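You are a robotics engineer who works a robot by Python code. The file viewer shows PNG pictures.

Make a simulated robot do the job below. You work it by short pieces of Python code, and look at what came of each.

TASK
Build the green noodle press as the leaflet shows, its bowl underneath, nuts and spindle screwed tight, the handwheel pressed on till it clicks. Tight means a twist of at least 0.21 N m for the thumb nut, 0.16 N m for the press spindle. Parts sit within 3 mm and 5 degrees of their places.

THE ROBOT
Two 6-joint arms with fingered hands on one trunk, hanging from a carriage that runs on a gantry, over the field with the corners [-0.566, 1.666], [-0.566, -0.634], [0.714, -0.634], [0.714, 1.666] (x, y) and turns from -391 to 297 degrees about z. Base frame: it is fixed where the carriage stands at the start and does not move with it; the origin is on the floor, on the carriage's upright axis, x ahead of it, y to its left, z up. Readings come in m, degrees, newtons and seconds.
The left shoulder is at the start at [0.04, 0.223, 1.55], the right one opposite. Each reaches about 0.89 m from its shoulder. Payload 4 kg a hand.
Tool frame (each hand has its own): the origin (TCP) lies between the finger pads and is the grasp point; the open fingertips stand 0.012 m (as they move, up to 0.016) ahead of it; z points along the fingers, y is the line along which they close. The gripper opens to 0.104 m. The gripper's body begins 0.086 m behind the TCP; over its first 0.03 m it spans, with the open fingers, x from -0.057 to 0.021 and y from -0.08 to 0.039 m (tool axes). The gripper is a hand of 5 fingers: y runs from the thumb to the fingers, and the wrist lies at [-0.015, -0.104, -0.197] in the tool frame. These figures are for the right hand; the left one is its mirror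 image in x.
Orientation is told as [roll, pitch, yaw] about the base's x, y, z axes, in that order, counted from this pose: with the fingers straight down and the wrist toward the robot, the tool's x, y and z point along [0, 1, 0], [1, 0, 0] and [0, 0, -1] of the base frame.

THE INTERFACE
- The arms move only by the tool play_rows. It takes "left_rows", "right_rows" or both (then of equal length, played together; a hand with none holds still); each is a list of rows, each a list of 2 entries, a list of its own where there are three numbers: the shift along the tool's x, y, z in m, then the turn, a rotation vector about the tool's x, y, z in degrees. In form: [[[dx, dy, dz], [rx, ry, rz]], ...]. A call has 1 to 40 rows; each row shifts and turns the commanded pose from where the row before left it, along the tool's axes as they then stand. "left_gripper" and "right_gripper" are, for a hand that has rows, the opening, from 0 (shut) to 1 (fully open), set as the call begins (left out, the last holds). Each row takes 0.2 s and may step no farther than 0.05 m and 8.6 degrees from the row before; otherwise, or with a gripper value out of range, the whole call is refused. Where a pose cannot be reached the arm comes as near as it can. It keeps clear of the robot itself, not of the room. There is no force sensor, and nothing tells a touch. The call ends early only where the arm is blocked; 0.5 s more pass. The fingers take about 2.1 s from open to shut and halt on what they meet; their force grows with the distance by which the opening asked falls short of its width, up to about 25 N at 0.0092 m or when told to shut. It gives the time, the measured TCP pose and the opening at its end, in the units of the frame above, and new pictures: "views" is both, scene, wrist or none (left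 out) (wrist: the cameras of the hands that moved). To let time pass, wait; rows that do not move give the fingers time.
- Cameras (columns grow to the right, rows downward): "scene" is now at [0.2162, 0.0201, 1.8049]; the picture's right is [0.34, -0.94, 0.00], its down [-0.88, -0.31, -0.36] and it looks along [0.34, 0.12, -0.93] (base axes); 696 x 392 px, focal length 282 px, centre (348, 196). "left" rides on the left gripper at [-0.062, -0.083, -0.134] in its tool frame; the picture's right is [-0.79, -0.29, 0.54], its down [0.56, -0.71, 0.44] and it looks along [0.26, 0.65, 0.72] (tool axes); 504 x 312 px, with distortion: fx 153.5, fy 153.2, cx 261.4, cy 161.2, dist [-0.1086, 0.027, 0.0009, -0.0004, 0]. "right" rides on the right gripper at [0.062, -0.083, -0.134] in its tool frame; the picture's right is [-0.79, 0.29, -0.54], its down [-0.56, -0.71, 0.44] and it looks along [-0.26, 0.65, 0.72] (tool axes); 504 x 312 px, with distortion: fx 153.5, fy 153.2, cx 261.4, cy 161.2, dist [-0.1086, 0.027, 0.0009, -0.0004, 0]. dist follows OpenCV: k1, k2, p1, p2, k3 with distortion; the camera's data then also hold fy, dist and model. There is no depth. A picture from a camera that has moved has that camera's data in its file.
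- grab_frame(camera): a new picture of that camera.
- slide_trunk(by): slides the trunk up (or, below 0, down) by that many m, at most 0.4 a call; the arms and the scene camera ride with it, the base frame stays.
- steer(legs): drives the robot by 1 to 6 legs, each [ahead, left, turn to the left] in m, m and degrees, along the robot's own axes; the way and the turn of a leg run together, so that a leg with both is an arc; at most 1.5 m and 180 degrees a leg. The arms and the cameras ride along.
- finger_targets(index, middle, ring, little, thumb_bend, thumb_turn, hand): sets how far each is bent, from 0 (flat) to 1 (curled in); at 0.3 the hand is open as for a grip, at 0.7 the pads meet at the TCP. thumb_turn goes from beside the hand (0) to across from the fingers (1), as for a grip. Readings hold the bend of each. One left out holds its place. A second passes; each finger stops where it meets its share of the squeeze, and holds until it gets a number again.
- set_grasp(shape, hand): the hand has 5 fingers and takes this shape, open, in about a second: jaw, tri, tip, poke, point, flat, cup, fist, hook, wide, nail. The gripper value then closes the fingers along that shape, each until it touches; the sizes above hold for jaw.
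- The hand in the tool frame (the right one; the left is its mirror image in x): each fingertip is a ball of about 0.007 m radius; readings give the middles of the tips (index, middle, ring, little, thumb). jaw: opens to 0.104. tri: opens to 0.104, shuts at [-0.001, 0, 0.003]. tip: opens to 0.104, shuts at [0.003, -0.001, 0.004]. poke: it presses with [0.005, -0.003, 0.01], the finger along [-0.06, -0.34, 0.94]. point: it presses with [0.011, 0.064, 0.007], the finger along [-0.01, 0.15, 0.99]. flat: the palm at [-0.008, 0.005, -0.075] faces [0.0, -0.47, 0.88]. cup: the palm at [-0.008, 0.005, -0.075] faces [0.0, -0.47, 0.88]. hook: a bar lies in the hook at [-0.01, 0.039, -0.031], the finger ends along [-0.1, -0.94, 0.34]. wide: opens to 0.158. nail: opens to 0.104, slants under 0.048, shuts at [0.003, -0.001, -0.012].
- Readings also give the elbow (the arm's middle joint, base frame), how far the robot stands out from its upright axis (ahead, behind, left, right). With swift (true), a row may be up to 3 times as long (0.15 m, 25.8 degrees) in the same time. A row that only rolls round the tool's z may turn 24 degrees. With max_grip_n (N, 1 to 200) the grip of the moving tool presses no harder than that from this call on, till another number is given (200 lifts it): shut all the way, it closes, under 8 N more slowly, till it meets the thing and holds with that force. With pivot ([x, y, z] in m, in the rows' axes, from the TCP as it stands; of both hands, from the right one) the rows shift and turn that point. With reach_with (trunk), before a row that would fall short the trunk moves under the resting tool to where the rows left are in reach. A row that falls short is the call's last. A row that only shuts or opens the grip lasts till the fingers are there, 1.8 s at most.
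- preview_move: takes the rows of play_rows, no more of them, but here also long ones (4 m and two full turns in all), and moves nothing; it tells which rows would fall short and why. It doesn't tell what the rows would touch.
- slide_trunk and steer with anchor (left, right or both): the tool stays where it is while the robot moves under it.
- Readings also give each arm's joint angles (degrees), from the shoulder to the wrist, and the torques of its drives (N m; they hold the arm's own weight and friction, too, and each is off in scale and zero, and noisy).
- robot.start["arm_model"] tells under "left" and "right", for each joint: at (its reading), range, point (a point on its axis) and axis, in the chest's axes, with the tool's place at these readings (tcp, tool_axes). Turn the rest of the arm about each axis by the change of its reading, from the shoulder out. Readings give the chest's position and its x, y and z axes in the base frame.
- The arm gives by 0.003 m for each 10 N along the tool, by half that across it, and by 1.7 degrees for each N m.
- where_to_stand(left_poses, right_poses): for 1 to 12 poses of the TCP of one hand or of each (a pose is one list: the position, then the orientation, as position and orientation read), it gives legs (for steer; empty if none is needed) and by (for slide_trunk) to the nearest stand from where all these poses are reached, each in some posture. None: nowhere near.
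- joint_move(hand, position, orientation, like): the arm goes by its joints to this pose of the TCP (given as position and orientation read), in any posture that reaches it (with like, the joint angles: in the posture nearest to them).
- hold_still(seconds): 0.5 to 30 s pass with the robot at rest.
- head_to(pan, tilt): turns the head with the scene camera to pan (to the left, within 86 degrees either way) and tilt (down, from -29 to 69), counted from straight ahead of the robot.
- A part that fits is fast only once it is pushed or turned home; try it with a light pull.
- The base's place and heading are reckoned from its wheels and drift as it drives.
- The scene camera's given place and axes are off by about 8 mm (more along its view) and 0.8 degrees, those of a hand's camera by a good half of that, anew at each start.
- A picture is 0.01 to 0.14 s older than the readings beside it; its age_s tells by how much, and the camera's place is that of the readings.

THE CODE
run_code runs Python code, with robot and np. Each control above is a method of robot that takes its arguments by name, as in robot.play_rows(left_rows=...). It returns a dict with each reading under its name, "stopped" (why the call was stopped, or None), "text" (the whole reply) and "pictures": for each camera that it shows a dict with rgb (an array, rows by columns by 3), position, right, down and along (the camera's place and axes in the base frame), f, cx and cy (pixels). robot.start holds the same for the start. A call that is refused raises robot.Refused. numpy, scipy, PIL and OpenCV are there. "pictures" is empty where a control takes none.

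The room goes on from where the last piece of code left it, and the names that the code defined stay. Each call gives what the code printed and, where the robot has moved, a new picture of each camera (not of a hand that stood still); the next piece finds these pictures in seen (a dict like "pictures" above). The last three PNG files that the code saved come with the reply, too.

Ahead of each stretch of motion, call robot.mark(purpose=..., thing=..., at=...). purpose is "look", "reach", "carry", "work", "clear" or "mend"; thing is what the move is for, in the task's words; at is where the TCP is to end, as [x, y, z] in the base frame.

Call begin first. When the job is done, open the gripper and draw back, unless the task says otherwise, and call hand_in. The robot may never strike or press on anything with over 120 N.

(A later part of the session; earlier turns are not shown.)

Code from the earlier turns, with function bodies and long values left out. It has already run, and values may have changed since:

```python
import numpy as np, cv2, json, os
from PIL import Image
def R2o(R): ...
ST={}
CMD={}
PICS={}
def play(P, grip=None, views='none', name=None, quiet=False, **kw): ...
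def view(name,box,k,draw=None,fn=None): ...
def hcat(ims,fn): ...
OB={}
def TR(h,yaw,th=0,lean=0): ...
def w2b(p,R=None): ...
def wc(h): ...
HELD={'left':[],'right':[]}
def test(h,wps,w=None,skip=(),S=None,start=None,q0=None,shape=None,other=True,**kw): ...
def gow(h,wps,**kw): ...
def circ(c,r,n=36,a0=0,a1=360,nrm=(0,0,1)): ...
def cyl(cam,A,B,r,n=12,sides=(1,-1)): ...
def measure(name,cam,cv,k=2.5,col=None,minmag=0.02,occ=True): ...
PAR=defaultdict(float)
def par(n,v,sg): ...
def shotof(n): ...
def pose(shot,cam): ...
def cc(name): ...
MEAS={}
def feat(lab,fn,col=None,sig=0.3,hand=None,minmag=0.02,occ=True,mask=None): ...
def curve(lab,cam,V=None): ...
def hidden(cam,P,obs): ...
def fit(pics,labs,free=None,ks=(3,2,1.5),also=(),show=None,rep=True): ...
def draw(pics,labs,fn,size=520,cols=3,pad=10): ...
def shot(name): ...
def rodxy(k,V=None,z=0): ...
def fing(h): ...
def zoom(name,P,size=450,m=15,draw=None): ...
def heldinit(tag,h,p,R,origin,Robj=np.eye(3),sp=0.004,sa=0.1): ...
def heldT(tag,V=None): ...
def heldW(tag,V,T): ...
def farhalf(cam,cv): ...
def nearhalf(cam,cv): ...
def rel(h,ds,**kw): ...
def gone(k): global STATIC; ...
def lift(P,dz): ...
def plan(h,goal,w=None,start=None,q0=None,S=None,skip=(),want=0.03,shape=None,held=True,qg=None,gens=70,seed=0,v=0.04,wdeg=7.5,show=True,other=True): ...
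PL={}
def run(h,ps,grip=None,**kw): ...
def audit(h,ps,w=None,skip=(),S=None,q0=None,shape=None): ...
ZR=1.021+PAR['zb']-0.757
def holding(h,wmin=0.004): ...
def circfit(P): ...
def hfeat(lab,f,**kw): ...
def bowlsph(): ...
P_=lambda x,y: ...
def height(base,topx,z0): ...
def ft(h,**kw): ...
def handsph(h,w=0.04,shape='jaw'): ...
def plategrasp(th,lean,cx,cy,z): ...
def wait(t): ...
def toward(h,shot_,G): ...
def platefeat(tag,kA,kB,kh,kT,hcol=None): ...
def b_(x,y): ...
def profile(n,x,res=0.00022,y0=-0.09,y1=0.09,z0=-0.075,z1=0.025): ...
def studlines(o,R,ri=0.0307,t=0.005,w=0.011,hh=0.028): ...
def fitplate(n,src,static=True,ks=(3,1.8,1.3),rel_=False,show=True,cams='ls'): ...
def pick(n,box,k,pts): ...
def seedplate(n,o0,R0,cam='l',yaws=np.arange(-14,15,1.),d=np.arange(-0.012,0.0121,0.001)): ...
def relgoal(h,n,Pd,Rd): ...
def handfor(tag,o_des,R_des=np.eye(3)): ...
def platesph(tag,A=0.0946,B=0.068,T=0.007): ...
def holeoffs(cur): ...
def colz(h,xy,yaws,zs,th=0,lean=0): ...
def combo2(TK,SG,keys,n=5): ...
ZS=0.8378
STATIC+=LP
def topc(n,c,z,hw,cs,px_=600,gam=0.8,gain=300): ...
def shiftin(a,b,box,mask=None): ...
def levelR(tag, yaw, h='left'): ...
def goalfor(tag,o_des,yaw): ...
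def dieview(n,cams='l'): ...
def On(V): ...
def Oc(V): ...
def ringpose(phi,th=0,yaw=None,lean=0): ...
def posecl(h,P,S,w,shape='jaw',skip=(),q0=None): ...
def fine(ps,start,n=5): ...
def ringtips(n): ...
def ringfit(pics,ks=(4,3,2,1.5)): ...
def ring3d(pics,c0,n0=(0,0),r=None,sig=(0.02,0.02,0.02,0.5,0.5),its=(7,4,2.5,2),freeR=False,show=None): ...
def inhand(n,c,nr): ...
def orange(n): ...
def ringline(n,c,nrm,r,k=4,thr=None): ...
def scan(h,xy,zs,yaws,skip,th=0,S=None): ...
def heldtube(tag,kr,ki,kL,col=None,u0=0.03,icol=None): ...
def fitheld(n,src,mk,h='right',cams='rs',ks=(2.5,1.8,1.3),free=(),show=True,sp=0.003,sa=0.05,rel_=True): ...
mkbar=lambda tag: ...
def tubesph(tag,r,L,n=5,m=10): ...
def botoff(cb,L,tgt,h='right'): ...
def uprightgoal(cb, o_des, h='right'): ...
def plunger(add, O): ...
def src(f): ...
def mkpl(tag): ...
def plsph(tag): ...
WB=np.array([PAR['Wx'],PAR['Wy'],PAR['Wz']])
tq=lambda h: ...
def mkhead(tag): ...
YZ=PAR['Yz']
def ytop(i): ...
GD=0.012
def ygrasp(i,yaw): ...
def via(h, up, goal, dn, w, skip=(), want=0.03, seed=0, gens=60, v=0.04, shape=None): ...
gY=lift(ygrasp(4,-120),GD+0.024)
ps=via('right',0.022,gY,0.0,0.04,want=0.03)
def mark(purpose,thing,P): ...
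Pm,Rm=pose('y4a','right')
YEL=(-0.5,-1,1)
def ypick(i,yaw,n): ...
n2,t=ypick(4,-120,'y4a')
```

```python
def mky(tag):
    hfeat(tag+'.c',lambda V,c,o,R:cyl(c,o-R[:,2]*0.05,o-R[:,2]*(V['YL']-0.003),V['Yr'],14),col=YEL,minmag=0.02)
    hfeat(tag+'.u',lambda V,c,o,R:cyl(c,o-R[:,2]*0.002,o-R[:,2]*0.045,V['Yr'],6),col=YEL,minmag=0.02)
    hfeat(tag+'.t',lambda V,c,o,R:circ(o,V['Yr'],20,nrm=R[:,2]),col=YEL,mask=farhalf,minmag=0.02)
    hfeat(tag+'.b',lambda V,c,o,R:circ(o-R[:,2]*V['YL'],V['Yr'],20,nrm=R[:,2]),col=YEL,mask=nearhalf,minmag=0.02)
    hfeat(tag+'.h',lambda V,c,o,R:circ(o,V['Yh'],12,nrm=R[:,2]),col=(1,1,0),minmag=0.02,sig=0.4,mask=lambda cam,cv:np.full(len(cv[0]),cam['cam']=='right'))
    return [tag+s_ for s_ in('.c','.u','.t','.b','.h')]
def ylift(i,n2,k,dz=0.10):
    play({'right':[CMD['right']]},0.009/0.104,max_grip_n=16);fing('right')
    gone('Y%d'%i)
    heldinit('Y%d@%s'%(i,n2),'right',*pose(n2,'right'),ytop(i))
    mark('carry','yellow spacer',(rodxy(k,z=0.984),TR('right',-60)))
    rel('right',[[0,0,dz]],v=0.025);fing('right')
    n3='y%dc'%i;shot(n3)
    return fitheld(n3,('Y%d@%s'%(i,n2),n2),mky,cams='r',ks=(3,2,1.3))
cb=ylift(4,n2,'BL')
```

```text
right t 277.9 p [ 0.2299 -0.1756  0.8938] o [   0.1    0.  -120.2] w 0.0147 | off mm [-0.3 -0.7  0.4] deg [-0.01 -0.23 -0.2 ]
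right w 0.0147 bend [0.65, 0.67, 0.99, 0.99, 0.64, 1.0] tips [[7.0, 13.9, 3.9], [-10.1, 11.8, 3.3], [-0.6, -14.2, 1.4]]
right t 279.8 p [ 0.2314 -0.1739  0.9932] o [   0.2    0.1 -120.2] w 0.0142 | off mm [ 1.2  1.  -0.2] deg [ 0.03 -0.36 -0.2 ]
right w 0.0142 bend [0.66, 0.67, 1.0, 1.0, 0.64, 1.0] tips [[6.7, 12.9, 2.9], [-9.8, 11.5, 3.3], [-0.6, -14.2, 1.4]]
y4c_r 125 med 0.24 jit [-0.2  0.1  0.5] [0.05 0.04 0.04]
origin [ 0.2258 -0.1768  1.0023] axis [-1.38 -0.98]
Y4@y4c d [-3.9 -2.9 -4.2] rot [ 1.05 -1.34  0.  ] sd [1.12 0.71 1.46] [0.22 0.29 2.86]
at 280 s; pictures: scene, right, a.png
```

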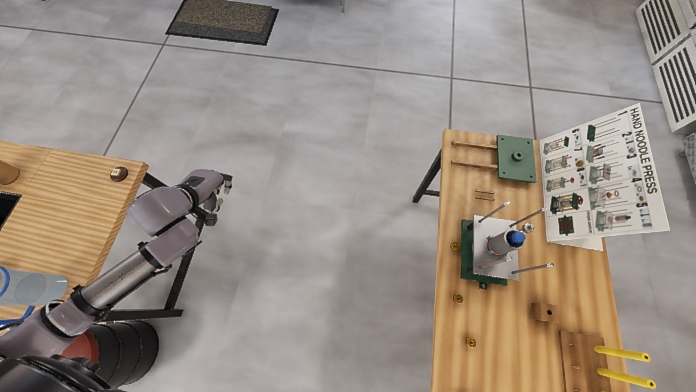

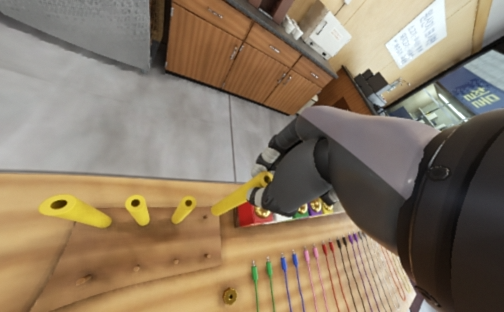

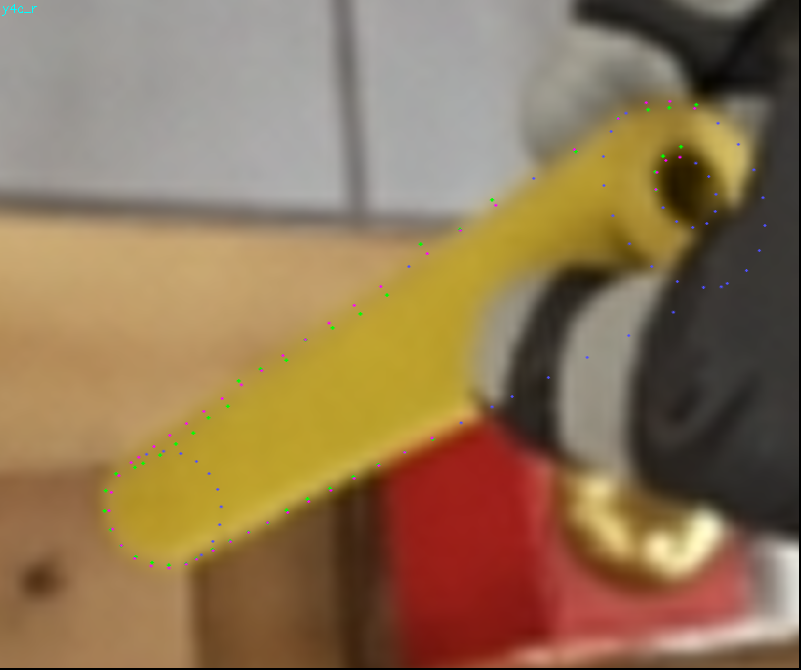

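```python
par('Y0',0.748,0.003)
LYB=[]
for i in (1,2,3):
    feat('Y%d.b'%i,lambda V,c,i=i:circ([V['Y%dx'%i],V['Y%dy'%i],V['Y0']],V['Yr'],20),col=YEL,mask=nearhalf,minmag=0.02);LYB.append('Y%d.b'%i)
    feat('Y%d.t'%i,lambda V,c,i=i:circ([V['Y%dx'%i],V['Y%dy'%i],V['Yz']],V['Yr'],20),col=YEL,mask=farhalf,minmag=0.02);LYB.append('Y%d.t'%i)
pics=['m8_r','m9_r','y4a_r','y4b_r','y4c_r','y4a_s','m7_r']
keep_={k:PAR[k] for k in PAR}
fit(pics,LYB+STATIC,free=lambda k:k in('Y0','Yz','Yr','Yh','Y1x','Y1y','Y2x','Y2y','Y3x','Y3y') or k.startswith(tuple('j:%s:right'%shotof(n) for n in pics)),ks=(2,1.5,1.2))
print({k:round(PAR[k],4) for k in PAR if k.startswith('Y') and '@' not in k},PAR['Yz']-PAR['Y0'])
draw(pics[:6],LYB+[l for l in STATIC if l[0]=='Y'],'a.png',size=600)
```

```text
m8_r 201 med 0.13 jit [-0.   0.4  0.2] [-0.09  0.02 -0.08]
m9_r 172 med 0.14 jit [ 0.1  0.5 -0.5] [-0.09  0.04 -0.05]
y4a_r 137 med 0.10 jit [-0.7 -0.4  0.5] [0.07 0.18 0.06]
y4b_r 117 med 0.12 jit [ 0.  -0.3  0.7] [ 0.05  0.1  -0.04]
y4c_r 186 med 0.13 jit [-0.2 -0.1  0.8] [ 0.09  0.12 -0.01]
y4a_s 248 med 0.11 jit [-0.1  0.1 -0.3] [ 0.01  0.02 -0.01]
m7_r 222 med 0.19 jit [ 0.1  0.2 -0.4] [-0.03 -0.07 -0.03]
{'Yz': np.float64(0.9054), 'Yr': np.float64(0.0099), 'Yh': np.float64(0.0044), 'Y1x': np.float64(0.4081), 'Y1y': np.float64(-0.1748), 'Y2x': np.float64(0.3482), 'Y2y': np.float64(-0.1748), 'Y3x': np.float64(0.2882), 'Y3y': np.float64(-0.1747), 'Y4x': np.float64(0.2282), 'Y4y': np.float64(-0.1747), 'YL': 0.158, 'Y0': np.float64(0.7525)} 0.1528793379750717
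at 280 s; pictures: a.png
```

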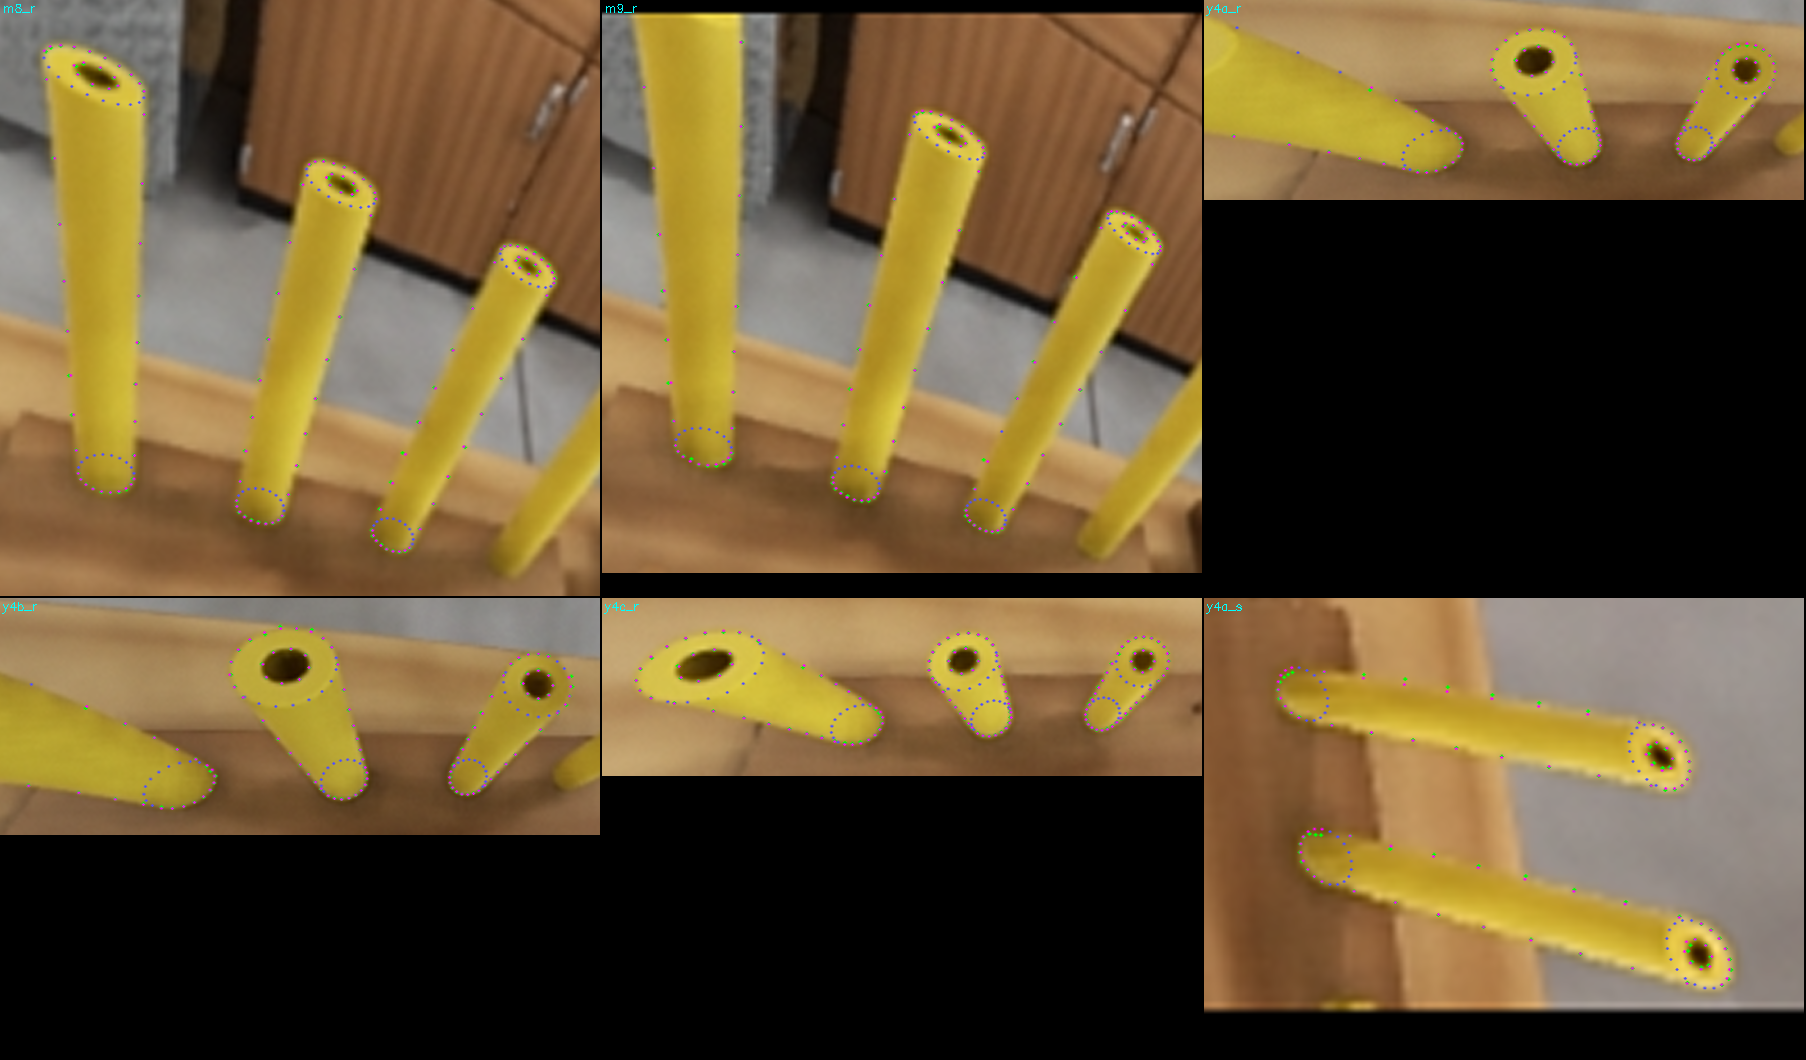

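```python
par('YL',0.1528,0.001);YZ=PAR['Yz'];YL=0.1528
heldinit('Y4@y4b','right',*pose('y4b','right'),ytop(4))
cb=fitheld('y4c',('Y4@y4b','y4b'),mky,cams='r',ks=(3,2,1.3),sp=0.0012)
print('axis at grip',(heldT(cb[0])[0]-heldT(cb[0])[1][:,2]*0.016)*1000)
def ycarry(cb,k,yaw,gap=0.008,seed=0):
    t,Ro=heldT(cb[0]);HELD['right']=[(t-Ro[:,2]*z,0.0102) for z in np.linspace(0.01,YL-0.0102,12)]
    g=goalfor(cb[0],rodxy(k,z=ZR+gap+YL),yaw)
    ps=plan('right',g,want=0.03,gens=60,seed=seed,v=0.045,wdeg=8);audit('right',fine(ps,wc('right'),3));return ps
ps=ycarry(cb,'BL',-60)
for p,R in ps: print(p.round(3),R2o(R).round(0))
```

```text
y4c_r 189 med 0.13 jit [-0.2 -0.1  0.8] [ 0.09  0.12 -0.02]
origin [ 0.2284 -0.1754  1.0065] axis [-1.52 -1.01]
Y4@y4c d [-1.3 -1.6  0.4] rot [ 1.07 -1.48 -0.  ] sd [0.63 0.4  0.79] [0.15 0.19 2.86]
axis at grip [-1.8294  1.7128  3.8167]
right plan rows 15 len 0.62 (direct 0.61) minclear 0.005 lack 0.006 margin 12 q5 -54 q [ 37.   5.  80. -24. -89.  41.]
right rows 45 err 0.0000 margin 13 jump 4 q5 -56 [ 37.   5.  80. -24. -89.  41.] [(0.0052, 'rodBL', 'held'), (0.0278, 'Y3', 'held'), (0.0548, 'Y2', 'held')]
[ 0.243 -0.159  0.997] [  -3.   -1. -119.]
[ 0.277 -0.132  1.006] [  -6.   -2. -114.]
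[ 0.316 -0.113  1.013] [  -7.   -2. -108.]
[ 0.356 -0.096  1.021] [  -6.   -3. -103.]
[ 0.397 -0.08   1.03 ] [ -6.  -4. -99.]
[ 0.436 -0.063  1.04 ] [ -5.  -4. -95.]
[ 0.475 -0.045  1.051] [ -4.  -4. -91.]
[ 0.513 -0.026  1.064] [ -4.  -4. -88.]
[ 0.551 -0.006  1.078] [ -4.  -4. -84.]
[0.587 0.015 1.093] [ -3.  -4. -80.]
[0.622 0.036 1.108] [ -3.  -3. -76.]
[0.656 0.059 1.125] [ -3.  -3. -72.]
[0.69  0.082 1.142] [ -2.  -2. -67.]
[0.722 0.107 1.16 ] [ -1.  -2. -62.]
[0.735 0.118 1.167] [ -1.  -2. -60.]
at 280 s; pictures: a.png
```

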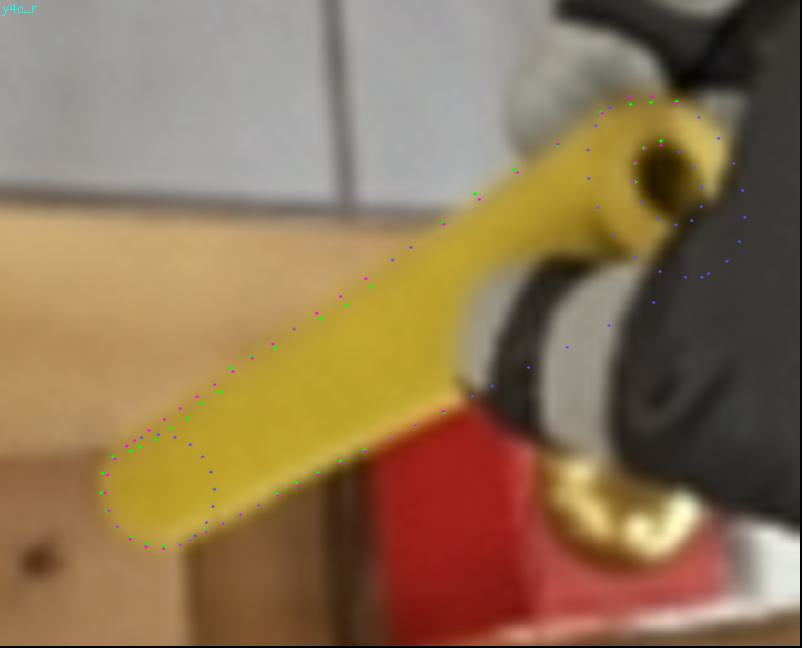

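```python
def ycarry(cb,k,yaw,gap=0.007,seed=0):
    t,Ro=heldT(cb[0]);HELD['right']=[(t-Ro[:,2]*z,0.0102) for z in np.linspace(0.01,YL-0.0102,12)]
    g=goalfor(cb[0],rodxy(k,z=ZR+gap+YL),yaw)
    ps=plan('right',lift(g,0.02),want=0.03,gens=60,seed=seed,v=0.045,wdeg=8)+[lift(g,0.008),g];audit('right',fine(ps,wc('right'),3));return ps
ps=ycarry(cb,'BL',-60)
for p,R in ps[-6:]: print(p.round(3),R2o(R).round(0))
assert PL['right']['lack']<0.006
r=run('right',ps);fing('right')
def ylook(n,cb,k,cams='rs'):
    shot(n);cb=fitheld(n,cb,mky,cams=cams,ks=(2.5,1.8,1.3),sp=0.0008,sa=0.03,show=False)
    b=botoff(cb,YL,rodxy(k,z=ZR));o,R=heldW(cb[0],PAR,pose(n,'right'));T=rodxy(k,z=ZR)
    dr=[(circ(T,0.0032,10)[0],(255,0,255)),(circ(b,0.0099,16,nrm=R[:,2])[0],(0,255,0))];Q=np.array([T+[0,0,0.05],T-[0,0,0.04]])
    hcat([cv2.resize(z_,None,fx=600/max(z_.shape),fy=600/max(z_.shape)) for z_ in [zoom(n+'_'+c_,Q,draw=dr,m=14) for c_ in 'rs']],'b.png')
    draw([n+'_'+c_ for c_ in cams],[cb[0]+s_ for s_ in('.c','.u','.t','.b','.h')]+['rod%s.c'%k],'a.png',size=600)
    return cb,b-T
cb,d=ylook('y4d',cb,'BL')
```

```text
right plan rows 16 len 0.62 (direct 0.61) minclear 0.023 lack 0.007 margin 12 q5 -54 q [ 38.   5.  81. -24. -92.  40.]
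right rows 54 err 0.0000 margin 13 jump 4 q5 -56 [ 37.   5.  80. -24. -89.  41.] [(0.007, 'rodBL', 'held'), (0.0281, 'Y3', 'held'), (0.0566, 'Y2', 'held')]
[0.663 0.061 1.144] [ -3.  -2. -71.]
[0.693 0.084 1.161] [ -2.  -2. -66.]
[0.723 0.108 1.179] [ -1.  -2. -62.]
[0.735 0.118 1.186] [ -1.  -2. -60.]
[0.735 0.118 1.174] [ -1.  -2. -60.]
[0.735 0.118 1.166] [ -1.  -2. -60.]
Traceback (most recent call last):
  File "code229", line 7, in <module>
    assert PL['right']['lack']<0.006
           ^^^^^^^^^^^^^^^^^^^^^^^^^
AssertionError
at 280 s; pictures: none, as the robot has not moved
```

```python
r=run('right',ps);fing('right')
def ylook(n,cb,k,cams='rs',do=True):
    if do: shot(n)
    cb=fitheld(n,cb,mky,cams=cams,ks=(2.5,1.8,1.3),sp=0.0008,sa=0.03,show=False)
    b=botoff(cb,YL,rodxy(k,z=ZR));o,R=heldW(cb[0],PAR,pose(n,'right'));T=rodxy(k,z=ZR)
    dr=[(circ(T,0.0032,10)[0],(255,0,255)),(circ(b,0.0099,16,nrm=R[:,2])[0],(0,255,0))];Q=np.array([T+[0,0,0.05],T-[0,0,0.04]])
    hcat([cv2.resize(z_,None,fx=600/max(z_.shape),fy=600/max(z_.shape)) for z_ in [zoom(n+'_'+c_,Q,draw=dr,m=14) for c_ in 'rs']],'b.png')
    draw([n+'_'+c_ for c_ in cams],[cb[0]+s_ for s_ in('.c','.u','.t','.b','.h')]+['rod%s.c'%k],'a.png',size=600)
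    return cb,b-T
cb,d=ylook('y4d',cb,'BL')
```

```text
right t 283.7 p [0.737  0.1186 1.1656] o [ -0.6  -1.4 -60. ] w 0.0145 | off mm [ 2.8  0.3 -0.7] deg [ 0.21 -0.09 -0.02]
right w 0.0145 bend [0.66, 0.66, 1.0, 1.0, 0.64, 1.0] tips [[6.4, 13.4, 3.9], [-9.8, 11.5, 3.3], [0.5, -13.5, 2.4]]
y4d_r 290 med 0.14 jit [-1.1  0.  -0.2] [-0.05  0.07  0.07]
y4d_s 173 med 0.11 jit [-0.2  0.2 -0.2] [ 0.02  0.01 -0.02]
origin [0.7352 0.1165 1.1788] axis [-0.06 -1.07]
Y4@y4d d [ 0.8 -0.   0.5] rot [ 0.5  -0.85  0.  ] sd [0.57 0.35 0.67] [0.15 0.23 1.72]
bottom off [1.5 4.3] top off [1.4 1.4] bottom z 1.0260
at 284 s; pictures: scene, right, b.png, a.png
```

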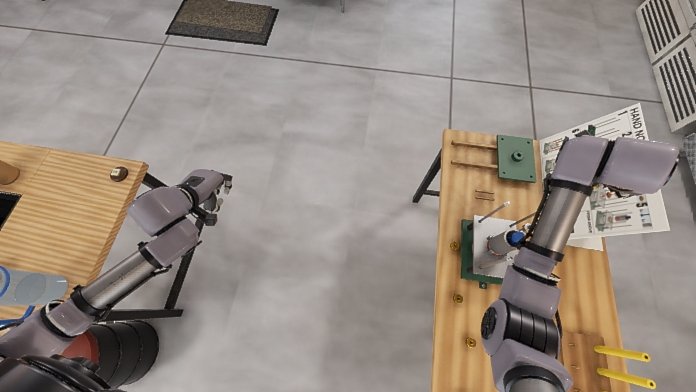

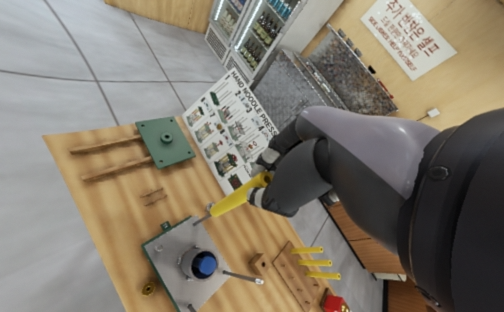

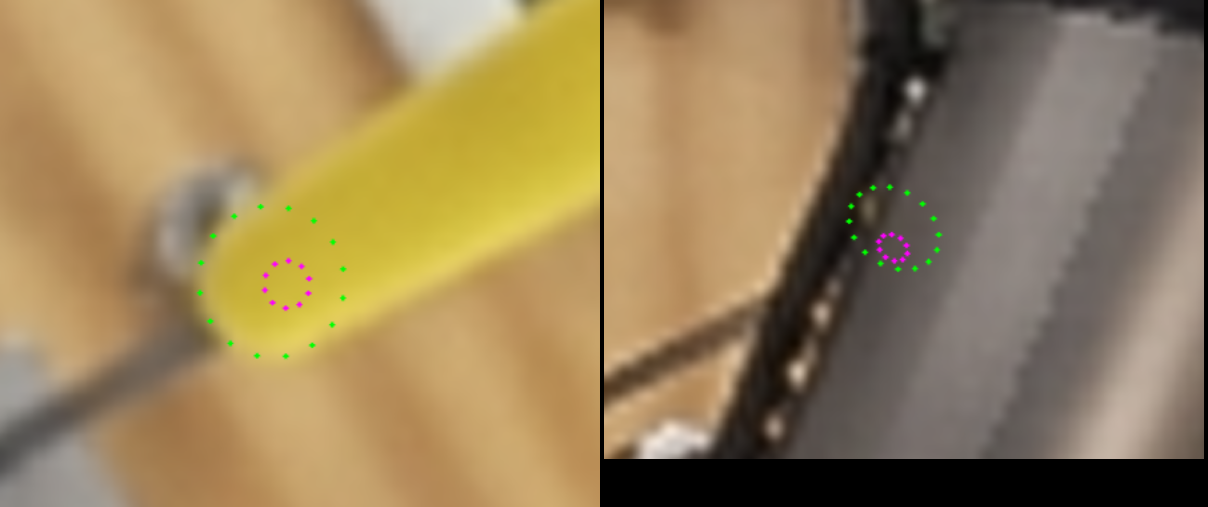

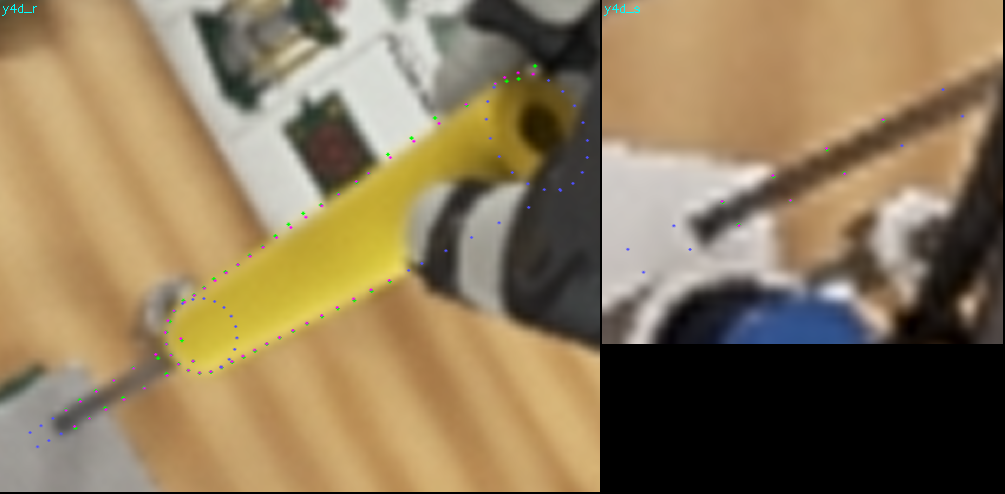

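```python
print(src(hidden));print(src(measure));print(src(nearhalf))
cam=cc('y4d_r');cv=curve('Y4@y4d.b',cam);print(nearhalf(cam,cv).astype(int));print(measure('y4d_r',cam,cv,1.3,YEL,0.02,True)[2].astype(int))
print({k:hidden(cam,cv[0],[o]).sum() for k,o in (PICS['y4d_r'].get('obs') or OB).items() if hidden(cam,cv[0],[o]).any()})
```

```text
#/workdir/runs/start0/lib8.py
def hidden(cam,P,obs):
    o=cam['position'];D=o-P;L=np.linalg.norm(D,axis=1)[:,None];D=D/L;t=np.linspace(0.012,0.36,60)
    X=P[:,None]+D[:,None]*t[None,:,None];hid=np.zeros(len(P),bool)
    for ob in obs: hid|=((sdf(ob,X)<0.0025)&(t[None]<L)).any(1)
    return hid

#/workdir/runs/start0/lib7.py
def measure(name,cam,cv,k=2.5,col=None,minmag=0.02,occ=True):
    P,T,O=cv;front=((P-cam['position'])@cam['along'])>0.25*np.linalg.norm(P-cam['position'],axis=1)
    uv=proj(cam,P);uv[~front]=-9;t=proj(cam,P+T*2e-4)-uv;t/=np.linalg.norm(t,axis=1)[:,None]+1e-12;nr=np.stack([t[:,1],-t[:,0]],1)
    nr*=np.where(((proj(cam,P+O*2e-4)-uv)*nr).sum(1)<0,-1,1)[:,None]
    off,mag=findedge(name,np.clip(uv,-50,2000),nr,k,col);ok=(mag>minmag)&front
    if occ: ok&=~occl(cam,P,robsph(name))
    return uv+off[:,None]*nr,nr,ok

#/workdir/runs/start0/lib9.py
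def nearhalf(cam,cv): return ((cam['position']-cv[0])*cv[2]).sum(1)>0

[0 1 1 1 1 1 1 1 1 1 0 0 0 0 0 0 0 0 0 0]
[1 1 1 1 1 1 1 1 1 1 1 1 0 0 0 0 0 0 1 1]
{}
at 284 s; pictures: none, as the robot has not moved
```

```python
print(MEAS.get(('y4d_r','Y4@y4d.b'),[0,0,None])[2])
draw(['y4d_r'],['Y4@y4d.b','Y4@y4d.c','rodBL.c'],'a.png',size=1100)
```

```text
[False  True  True  True  True  True  True  True  True  True False False False False False False False False False False]
at 284 s; pictures: a.png
```

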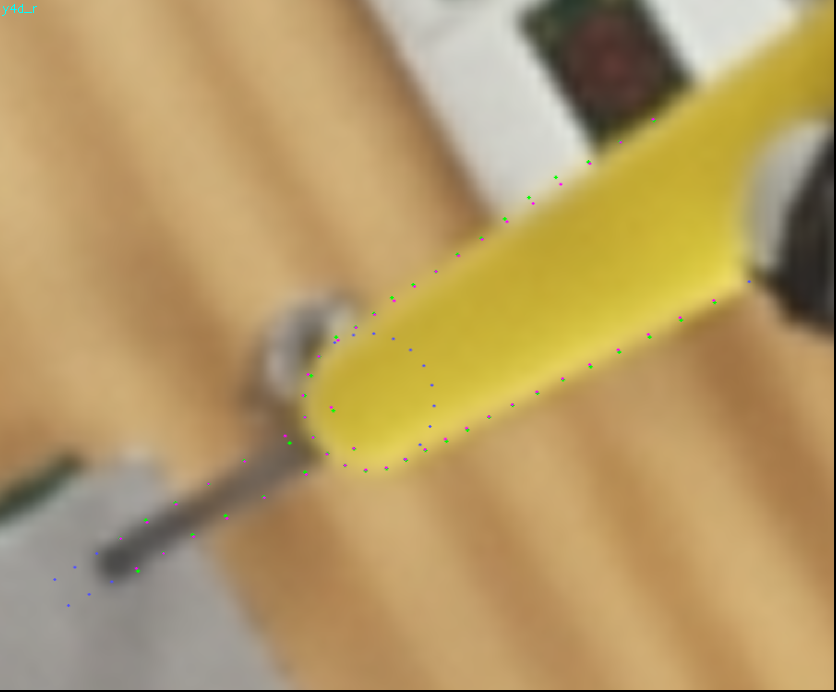

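```python
def ycorr(cb,k,gap,f=1.0):
    g=uprightgoal(cb,rodxy(k,z=ZR+gap+YL));c=wc('right')
    return gow('right',[g],v=0.005,w=2)
r=ycorr(cb,'BL',0.002)
cb,d=ylook('y4e',cb,'BL',cams='r');print(tq('right'))
```

```text
right t 284.5 p [0.7331 0.1168 1.161 ] o [ -1.4  -2.2 -60. ] w 0.0145 | off mm [0.3 0.2 0. ] deg [ 0.19  0.14 -0.04]
y4e_r 291 med 0.14 jit [-0.2  0.6  0.1] [-0.03  0.06  0.07]
origin [0.7326 0.115  1.1744] axis [-0.18 -0.22]
Y4@y4e d [0.1 0.3 0.6] rot [-0.28 -0.41  0.  ] sd [0.47 0.3  0.54] [0.11 0.16 1.72]
bottom off [-0.7  0.5] top off [-1.2 -0.1] bottom z 1.0216
[21.91  3.1   0.08  9.52 -1.46  0.49  0.01]
at 284 s; pictures: scene, right, b.png, a.png
```

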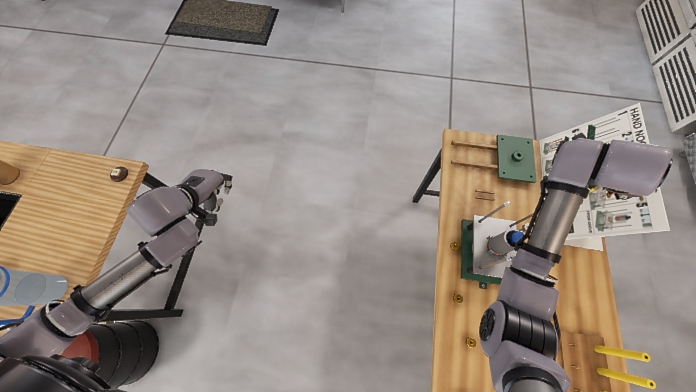

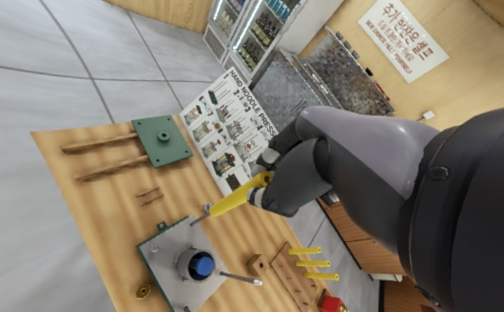

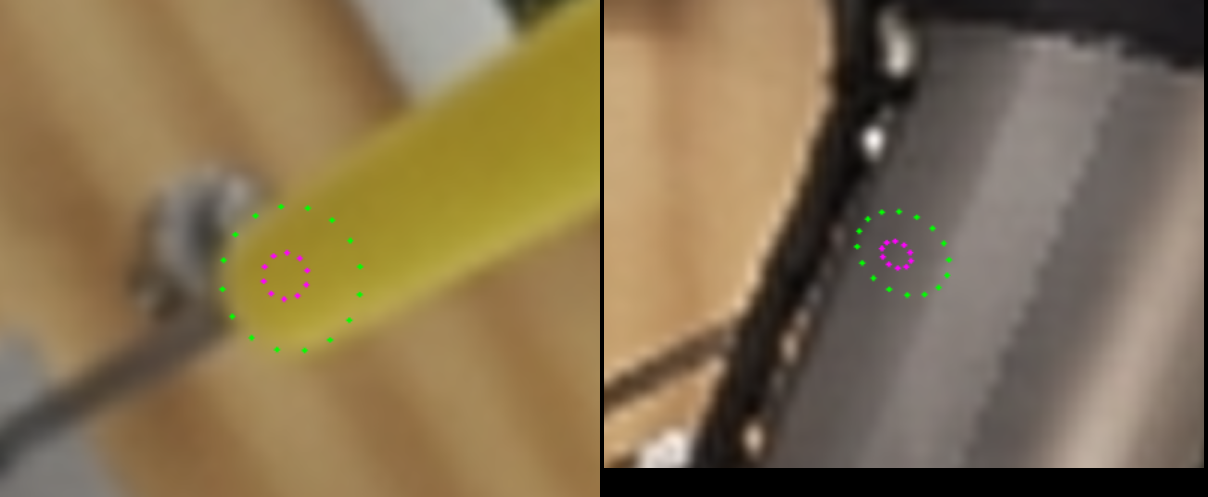

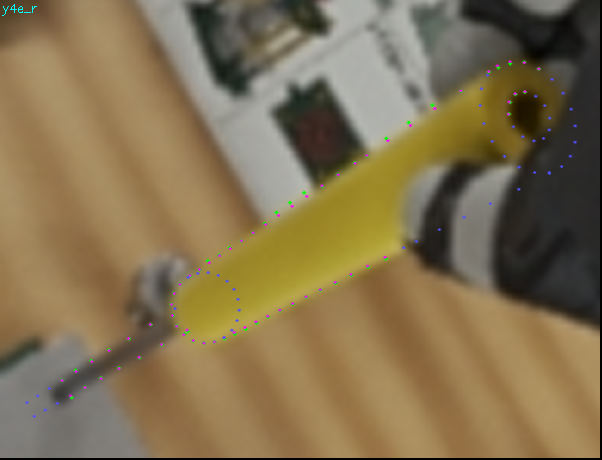

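```python
def yenter(n,cb,k,d,depth=0.007,f=0.6):
    t0=tq('right');z0=pose(cb[1],'right')[0][2];dz=-d[2]-depth
    rel('right',[[-d[0]*f,-d[1]*f,-0.0015],[-d[0]*f,-d[1]*f,dz]],v=0.0035,blend=0)
    cb2,d2=ylook(n,cb,k,cams='r');print('short mm %.1f'%((pose(n,'right')[0][2]-z0-dz)*1000),'dtq',(tq('right')-t0).round(1));fing('right')
    return cb2,d2
cb,d=yenter('y4f',cb,'BL',d)
```

```text
right t 285.9 p [0.7346 0.1171 1.1514] o [ -1.4  -2.2 -60. ] w 0.0145 | off mm [1.4 0.8 0.3] deg [ 0.19  0.14 -0.04]
y4f_r 286 med 0.15 jit [-0.9  0.2 -0. ] [-0.    0.09  0.07]
origin [0.7332 0.1151 1.1653] axis [-0.02 -0.09]
Y4@y4f d [0.4 0.2 0.3] rot [0.05 0.23 0.  ] sd [0.5  0.31 0.56] [0.12 0.18 1.72]
bottom off [-0.5  0.3] top off [-0.6  0.1] bottom z 1.0125
short mm 0.4 dtq [ 0.1  0.3 -0.2 -0.2 -0.  -0.   0. ]
right w 0.0145 bend [0.66, 0.66, 1.0, 1.0, 0.64, 1.0] tips [[6.4, 13.4, 3.9], [-9.8, 11.5, 3.3], [0.5, -13.5, 2.4]]
at 286 s; pictures: scene, right, b.png, a.png
```

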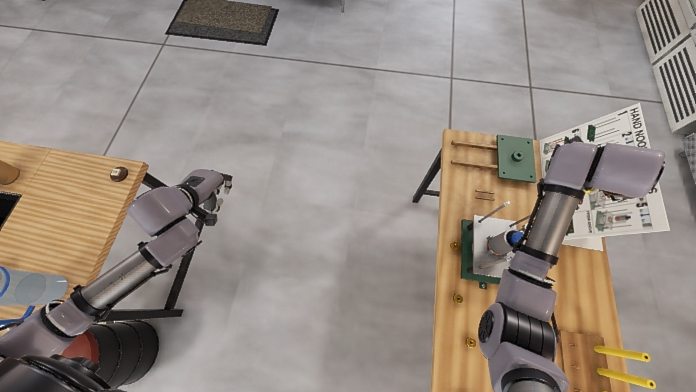

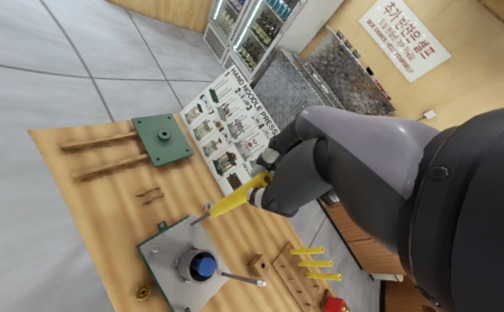

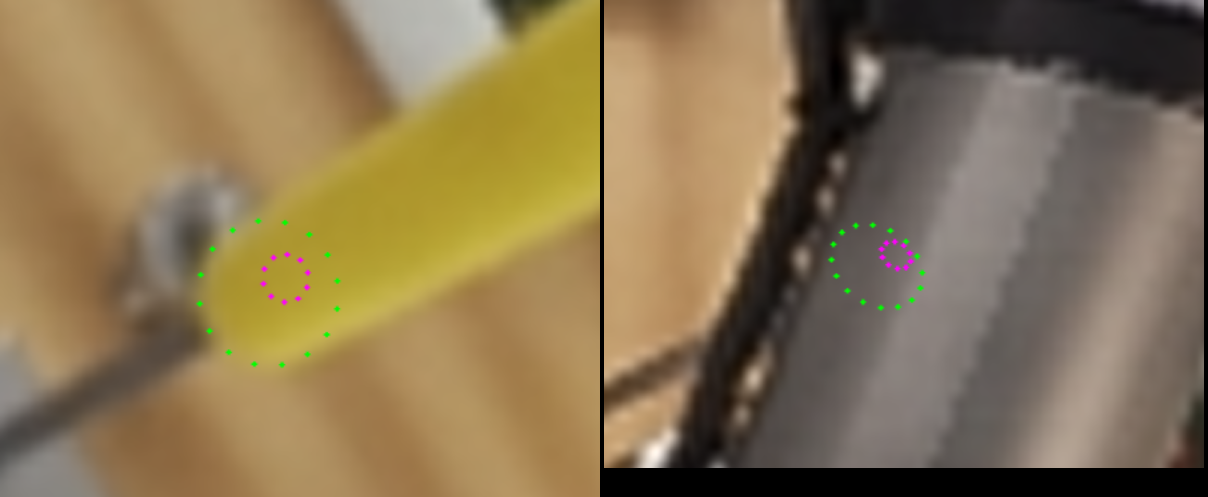

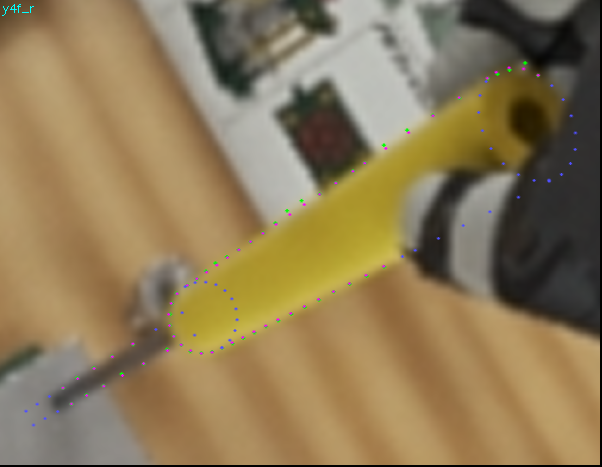

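```python
def ydown(n,cb,k,d):
    zb=ZR+d[2];HELD['right']=[]
    test('right',[lift(wc('right'),ZS-zb)],w=0.04,skip=('rod'+k,))
    t0=tq('right');r=rel('right',[[0,0,ZR-0.028-zb]],v=0.009);dt=tq('right')-t0;print('dtq',dt.round(1))
    off=ST['right_position'][2]-CMD['right'][0][2]
    if off>0.0035 or dt[3]<-1.8: print('caught?',off);return False
    r=rel('right',[[0,0,ZS+0.004-(ZR-0.028)]],v=0.028);print(tq('right'));fing('right')
    t0=tq('right');r=rel('right',[[0,0,-0.005]],v=0.003);print('dtq',(tq('right')-t0).round(1));fing('right')
    shot(n);fit([n+'_r'],STATIC,free=lambda k_:k_.startswith('j:%s:'%n),ks=(2.5,1.8,1.3))
    o,R=heldW(cb[0],PAR,pose(n,'right'));print('top',(o-rodxy(k,z=ZS+YL))*1000)
    Image.fromarray(view(n+'_r',(180,140,310,250),8,draw=[(circ(rodxy(k,z=ZS),0.0099,16)[0],(255,0,255)),(circ(rodxy(k,z=ZS+YL),0.0099,16)[0],(255,0,255))])).save('a.png')
    return True
ydown('y4g',cb,'BL',d)
```

```text
right rows 6 err 0.0000 margin 27 jump 7 q5 -60 other 0.501 [ 30.   4.  54. -30. -60.  57.] [(0.0386, 'barrel', 't4'), (0.0422, 'plunger', 't4'), (0.05, 'rodFL', 'thb')]
right t 287.2 p [0.734  0.1167 1.1292] o [ -1.4  -2.2 -60. ] w 0.0135 | off mm [ 0.8  0.4 -0.1] deg [ 0.19  0.14 -0.04]
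dtq [-0.8  0.6  0.1  0.5  0.  -0.1  0. ]
right t 289.1 p [0.7349 0.1171 0.9806] o [ -1.4  -2.1 -59.9] w 0.0134 | off mm [1.7 0.8 0.2] deg [0.28 0.19 0.06]
[21.62  2.58  0.   10.52 -1.48  0.6   0.11]
right w 0.0134 bend [0.67, 0.67, 1.0, 1.0, 0.65, 1.0] tips [[7.1, 12.3, 2.8], [-9.5, 11.6, 2.3], [-0.5, -14.1, 2.9]]
right t 290.2 p [0.736  0.1173 0.9782] o [ -1.3  -2.3 -60.1] w 0.0144 | off mm [2.8 1.  2.8] deg [ 0.15  0.01 -0.14]
dtq [-3.5  0.4  0.1 -2.4  0.4 -0.3 -0. ]
right w 0.0144 bend [0.67, 0.67, 1.0, 1.0, 0.64, 1.0] tips [[6.9, 13.4, 2.5], [-9.5, 11.6, 2.3], [0.7, -12.2, 1.4]]
y4g_r 131 med 0.13 jit [-0.4  0.1  0.7] [0.02 0.03 0.06]
top [0.736  0.5936 2.8603]
at 290 s; pictures: scene, right, a.png
```

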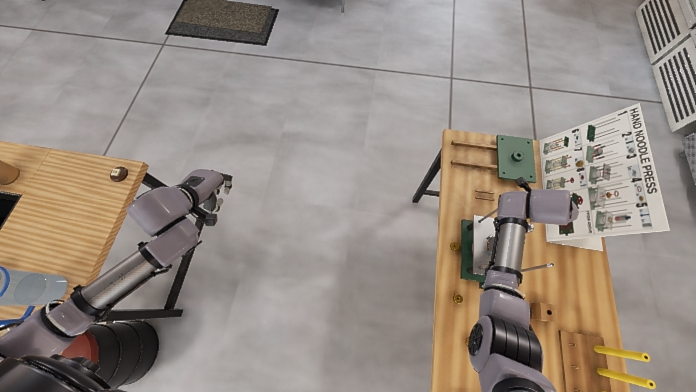

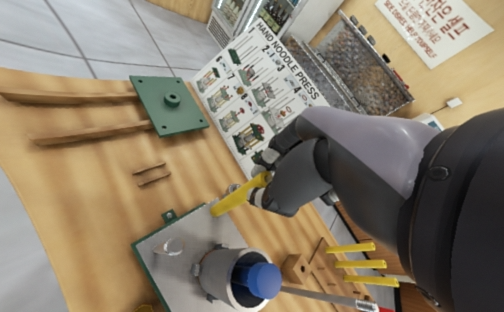

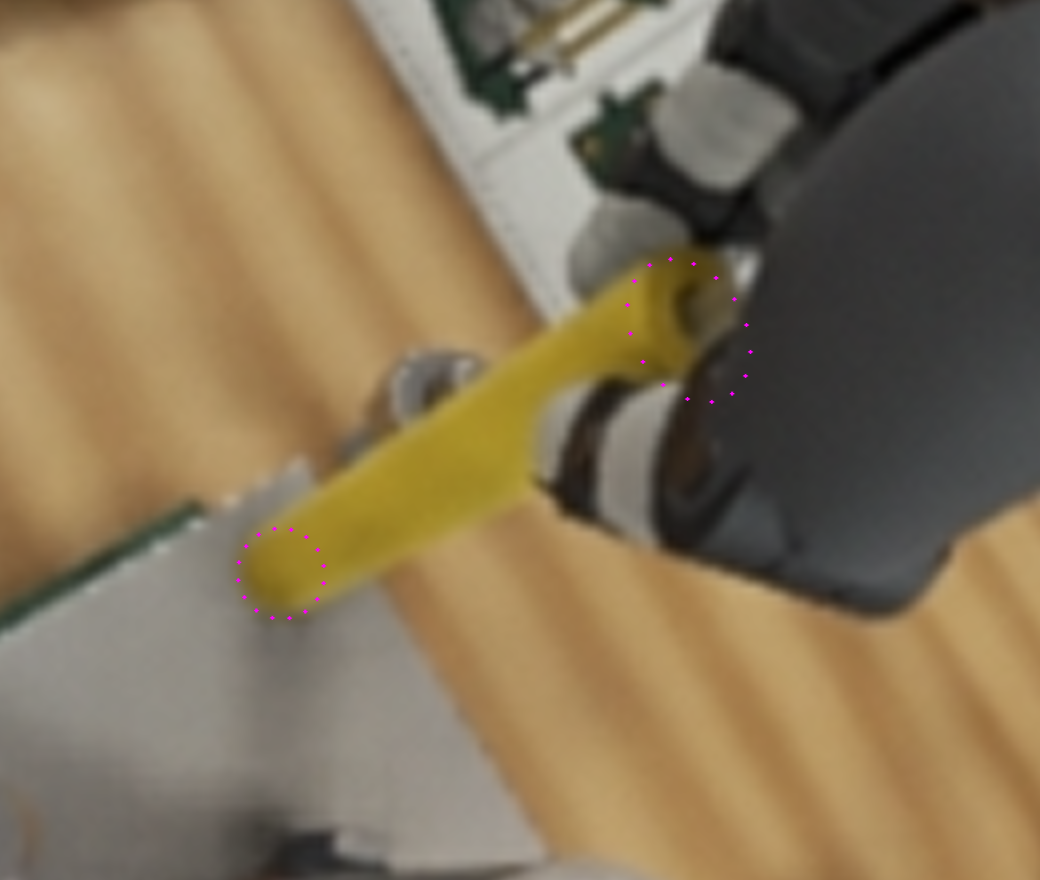

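```python
def ynext(k,i,yaw,seed=0):
    OB['YS'+k]=('c',*rodxy(k)[:2],0.01,ZS,ZS+0.155);HELD['right']=[]
    gY=lift(ygrasp(i,yaw),GD+0.022)
    ps=via('right',0.055,gY,0.0,0.04,want=0.03,v=0.045,seed=seed)
    return ps
def ygo(ps,i,yaw):
    mark('clear','yellow spacer',ps[1])
    play({'right':[CMD['right']]},0.04/0.104)
    mark('reach','yellow spacer',ygrasp(i,yaw))
    run('right',ps);n='y%da'%i;shot(n)
    fit([n+'_r',n+'_s'],STATIC,free=lambda k:k.startswith('j:%s:'%n),ks=(2.5,1.8,1.3))
    Pm,Rm=pose(n,'right');print('top in tool',(Rm.T@(ytop(i)-Pm)*1000).round(1))
    hcat([view(n+'_r',(190,130,310,240),6,draw=[(circ(ytop(i),PAR['Yr'],20)[0],(255,0,255))]),view(n+'_s',(460,190,570,300),6)],'a.png');return n
ps=ynext('BL',3,-105)
for p,R in ps: print(p.round(3),R2o(R).round(0))
```

```text
right plan rows 14 len 0.55 (direct 0.54) minclear 0.017 lack 0.005 margin 27 q5 -56 q [-18.  51.  67.  15. -56.  98.]
right rows 48 err 0.0000 margin 27 jump 2 q5 -56 [-18.  51.  67.  15. -56.  98.] [(0.0103, 'YSBL', 't0'), (0.0148, 'rodBL', 'd2'), (0.0176, 'Y3', 't0')]
[0.734 0.116 0.995] [ -1.  -2. -60.]
[0.734 0.116 1.03 ] [ -1.  -2. -60.]
[0.719 0.101 1.024] [ -1.  -2. -61.]
[0.69  0.073 1.012] [ -2.  -3. -64.]
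[0.659 0.047 1.001] [ -2.  -3. -67.]
[0.626 0.022 0.99 ] [ -2.  -3. -70.]
[ 0.593 -0.002  0.981] [ -2.  -3. -73.]
[ 0.558 -0.025  0.973] [ -3.  -3. -76.]
[ 0.523 -0.048  0.966] [ -3.  -3. -80.]
[ 0.487 -0.069  0.96 ] [ -4.  -3. -83.]
[ 0.451 -0.091  0.955] [ -4.  -3. -87.]
[ 0.414 -0.111  0.952] [ -4.  -3. -91.]
[ 0.377 -0.132  0.949] [ -4.  -3. -95.]
[ 0.34  -0.152  0.946] [  -3.   -3. -100.]
[ 0.303 -0.17   0.936] [  -1.   -2. -104.]
[ 0.289 -0.174  0.927] [   0.    0. -105.]
at 290 s; pictures: none, as the robot has not moved
```

```python
n=ygo(ps,3,-105)
```

```text
right t 291.6 p [0.7338 0.1178 0.9748] o [ -1.3  -2.3 -60.1] w 0.0405 | off mm [ 0.6  1.5 -0.6] deg [ 0.15  0.01 -0.14]
right t 295.4 p [ 0.2884 -0.1731  0.9272] o [   0.5    0.2 -105.1] w 0.0402 | off mm [-0.7  0.5 -0.2] deg [ 0.06 -0.53 -0.11]
y3a_r 70 med 0.10 jit [-0.2  0.2 -0.1] [-0.02  0.18  0.03]
y3a_s 197 med 0.12 jit [-0.1  0.1 -0.2] [ 0.02  0.01 -0.02]
top in tool [-0.2  0.8 21.8]
at 295 s; pictures: scene, right, a.png
```

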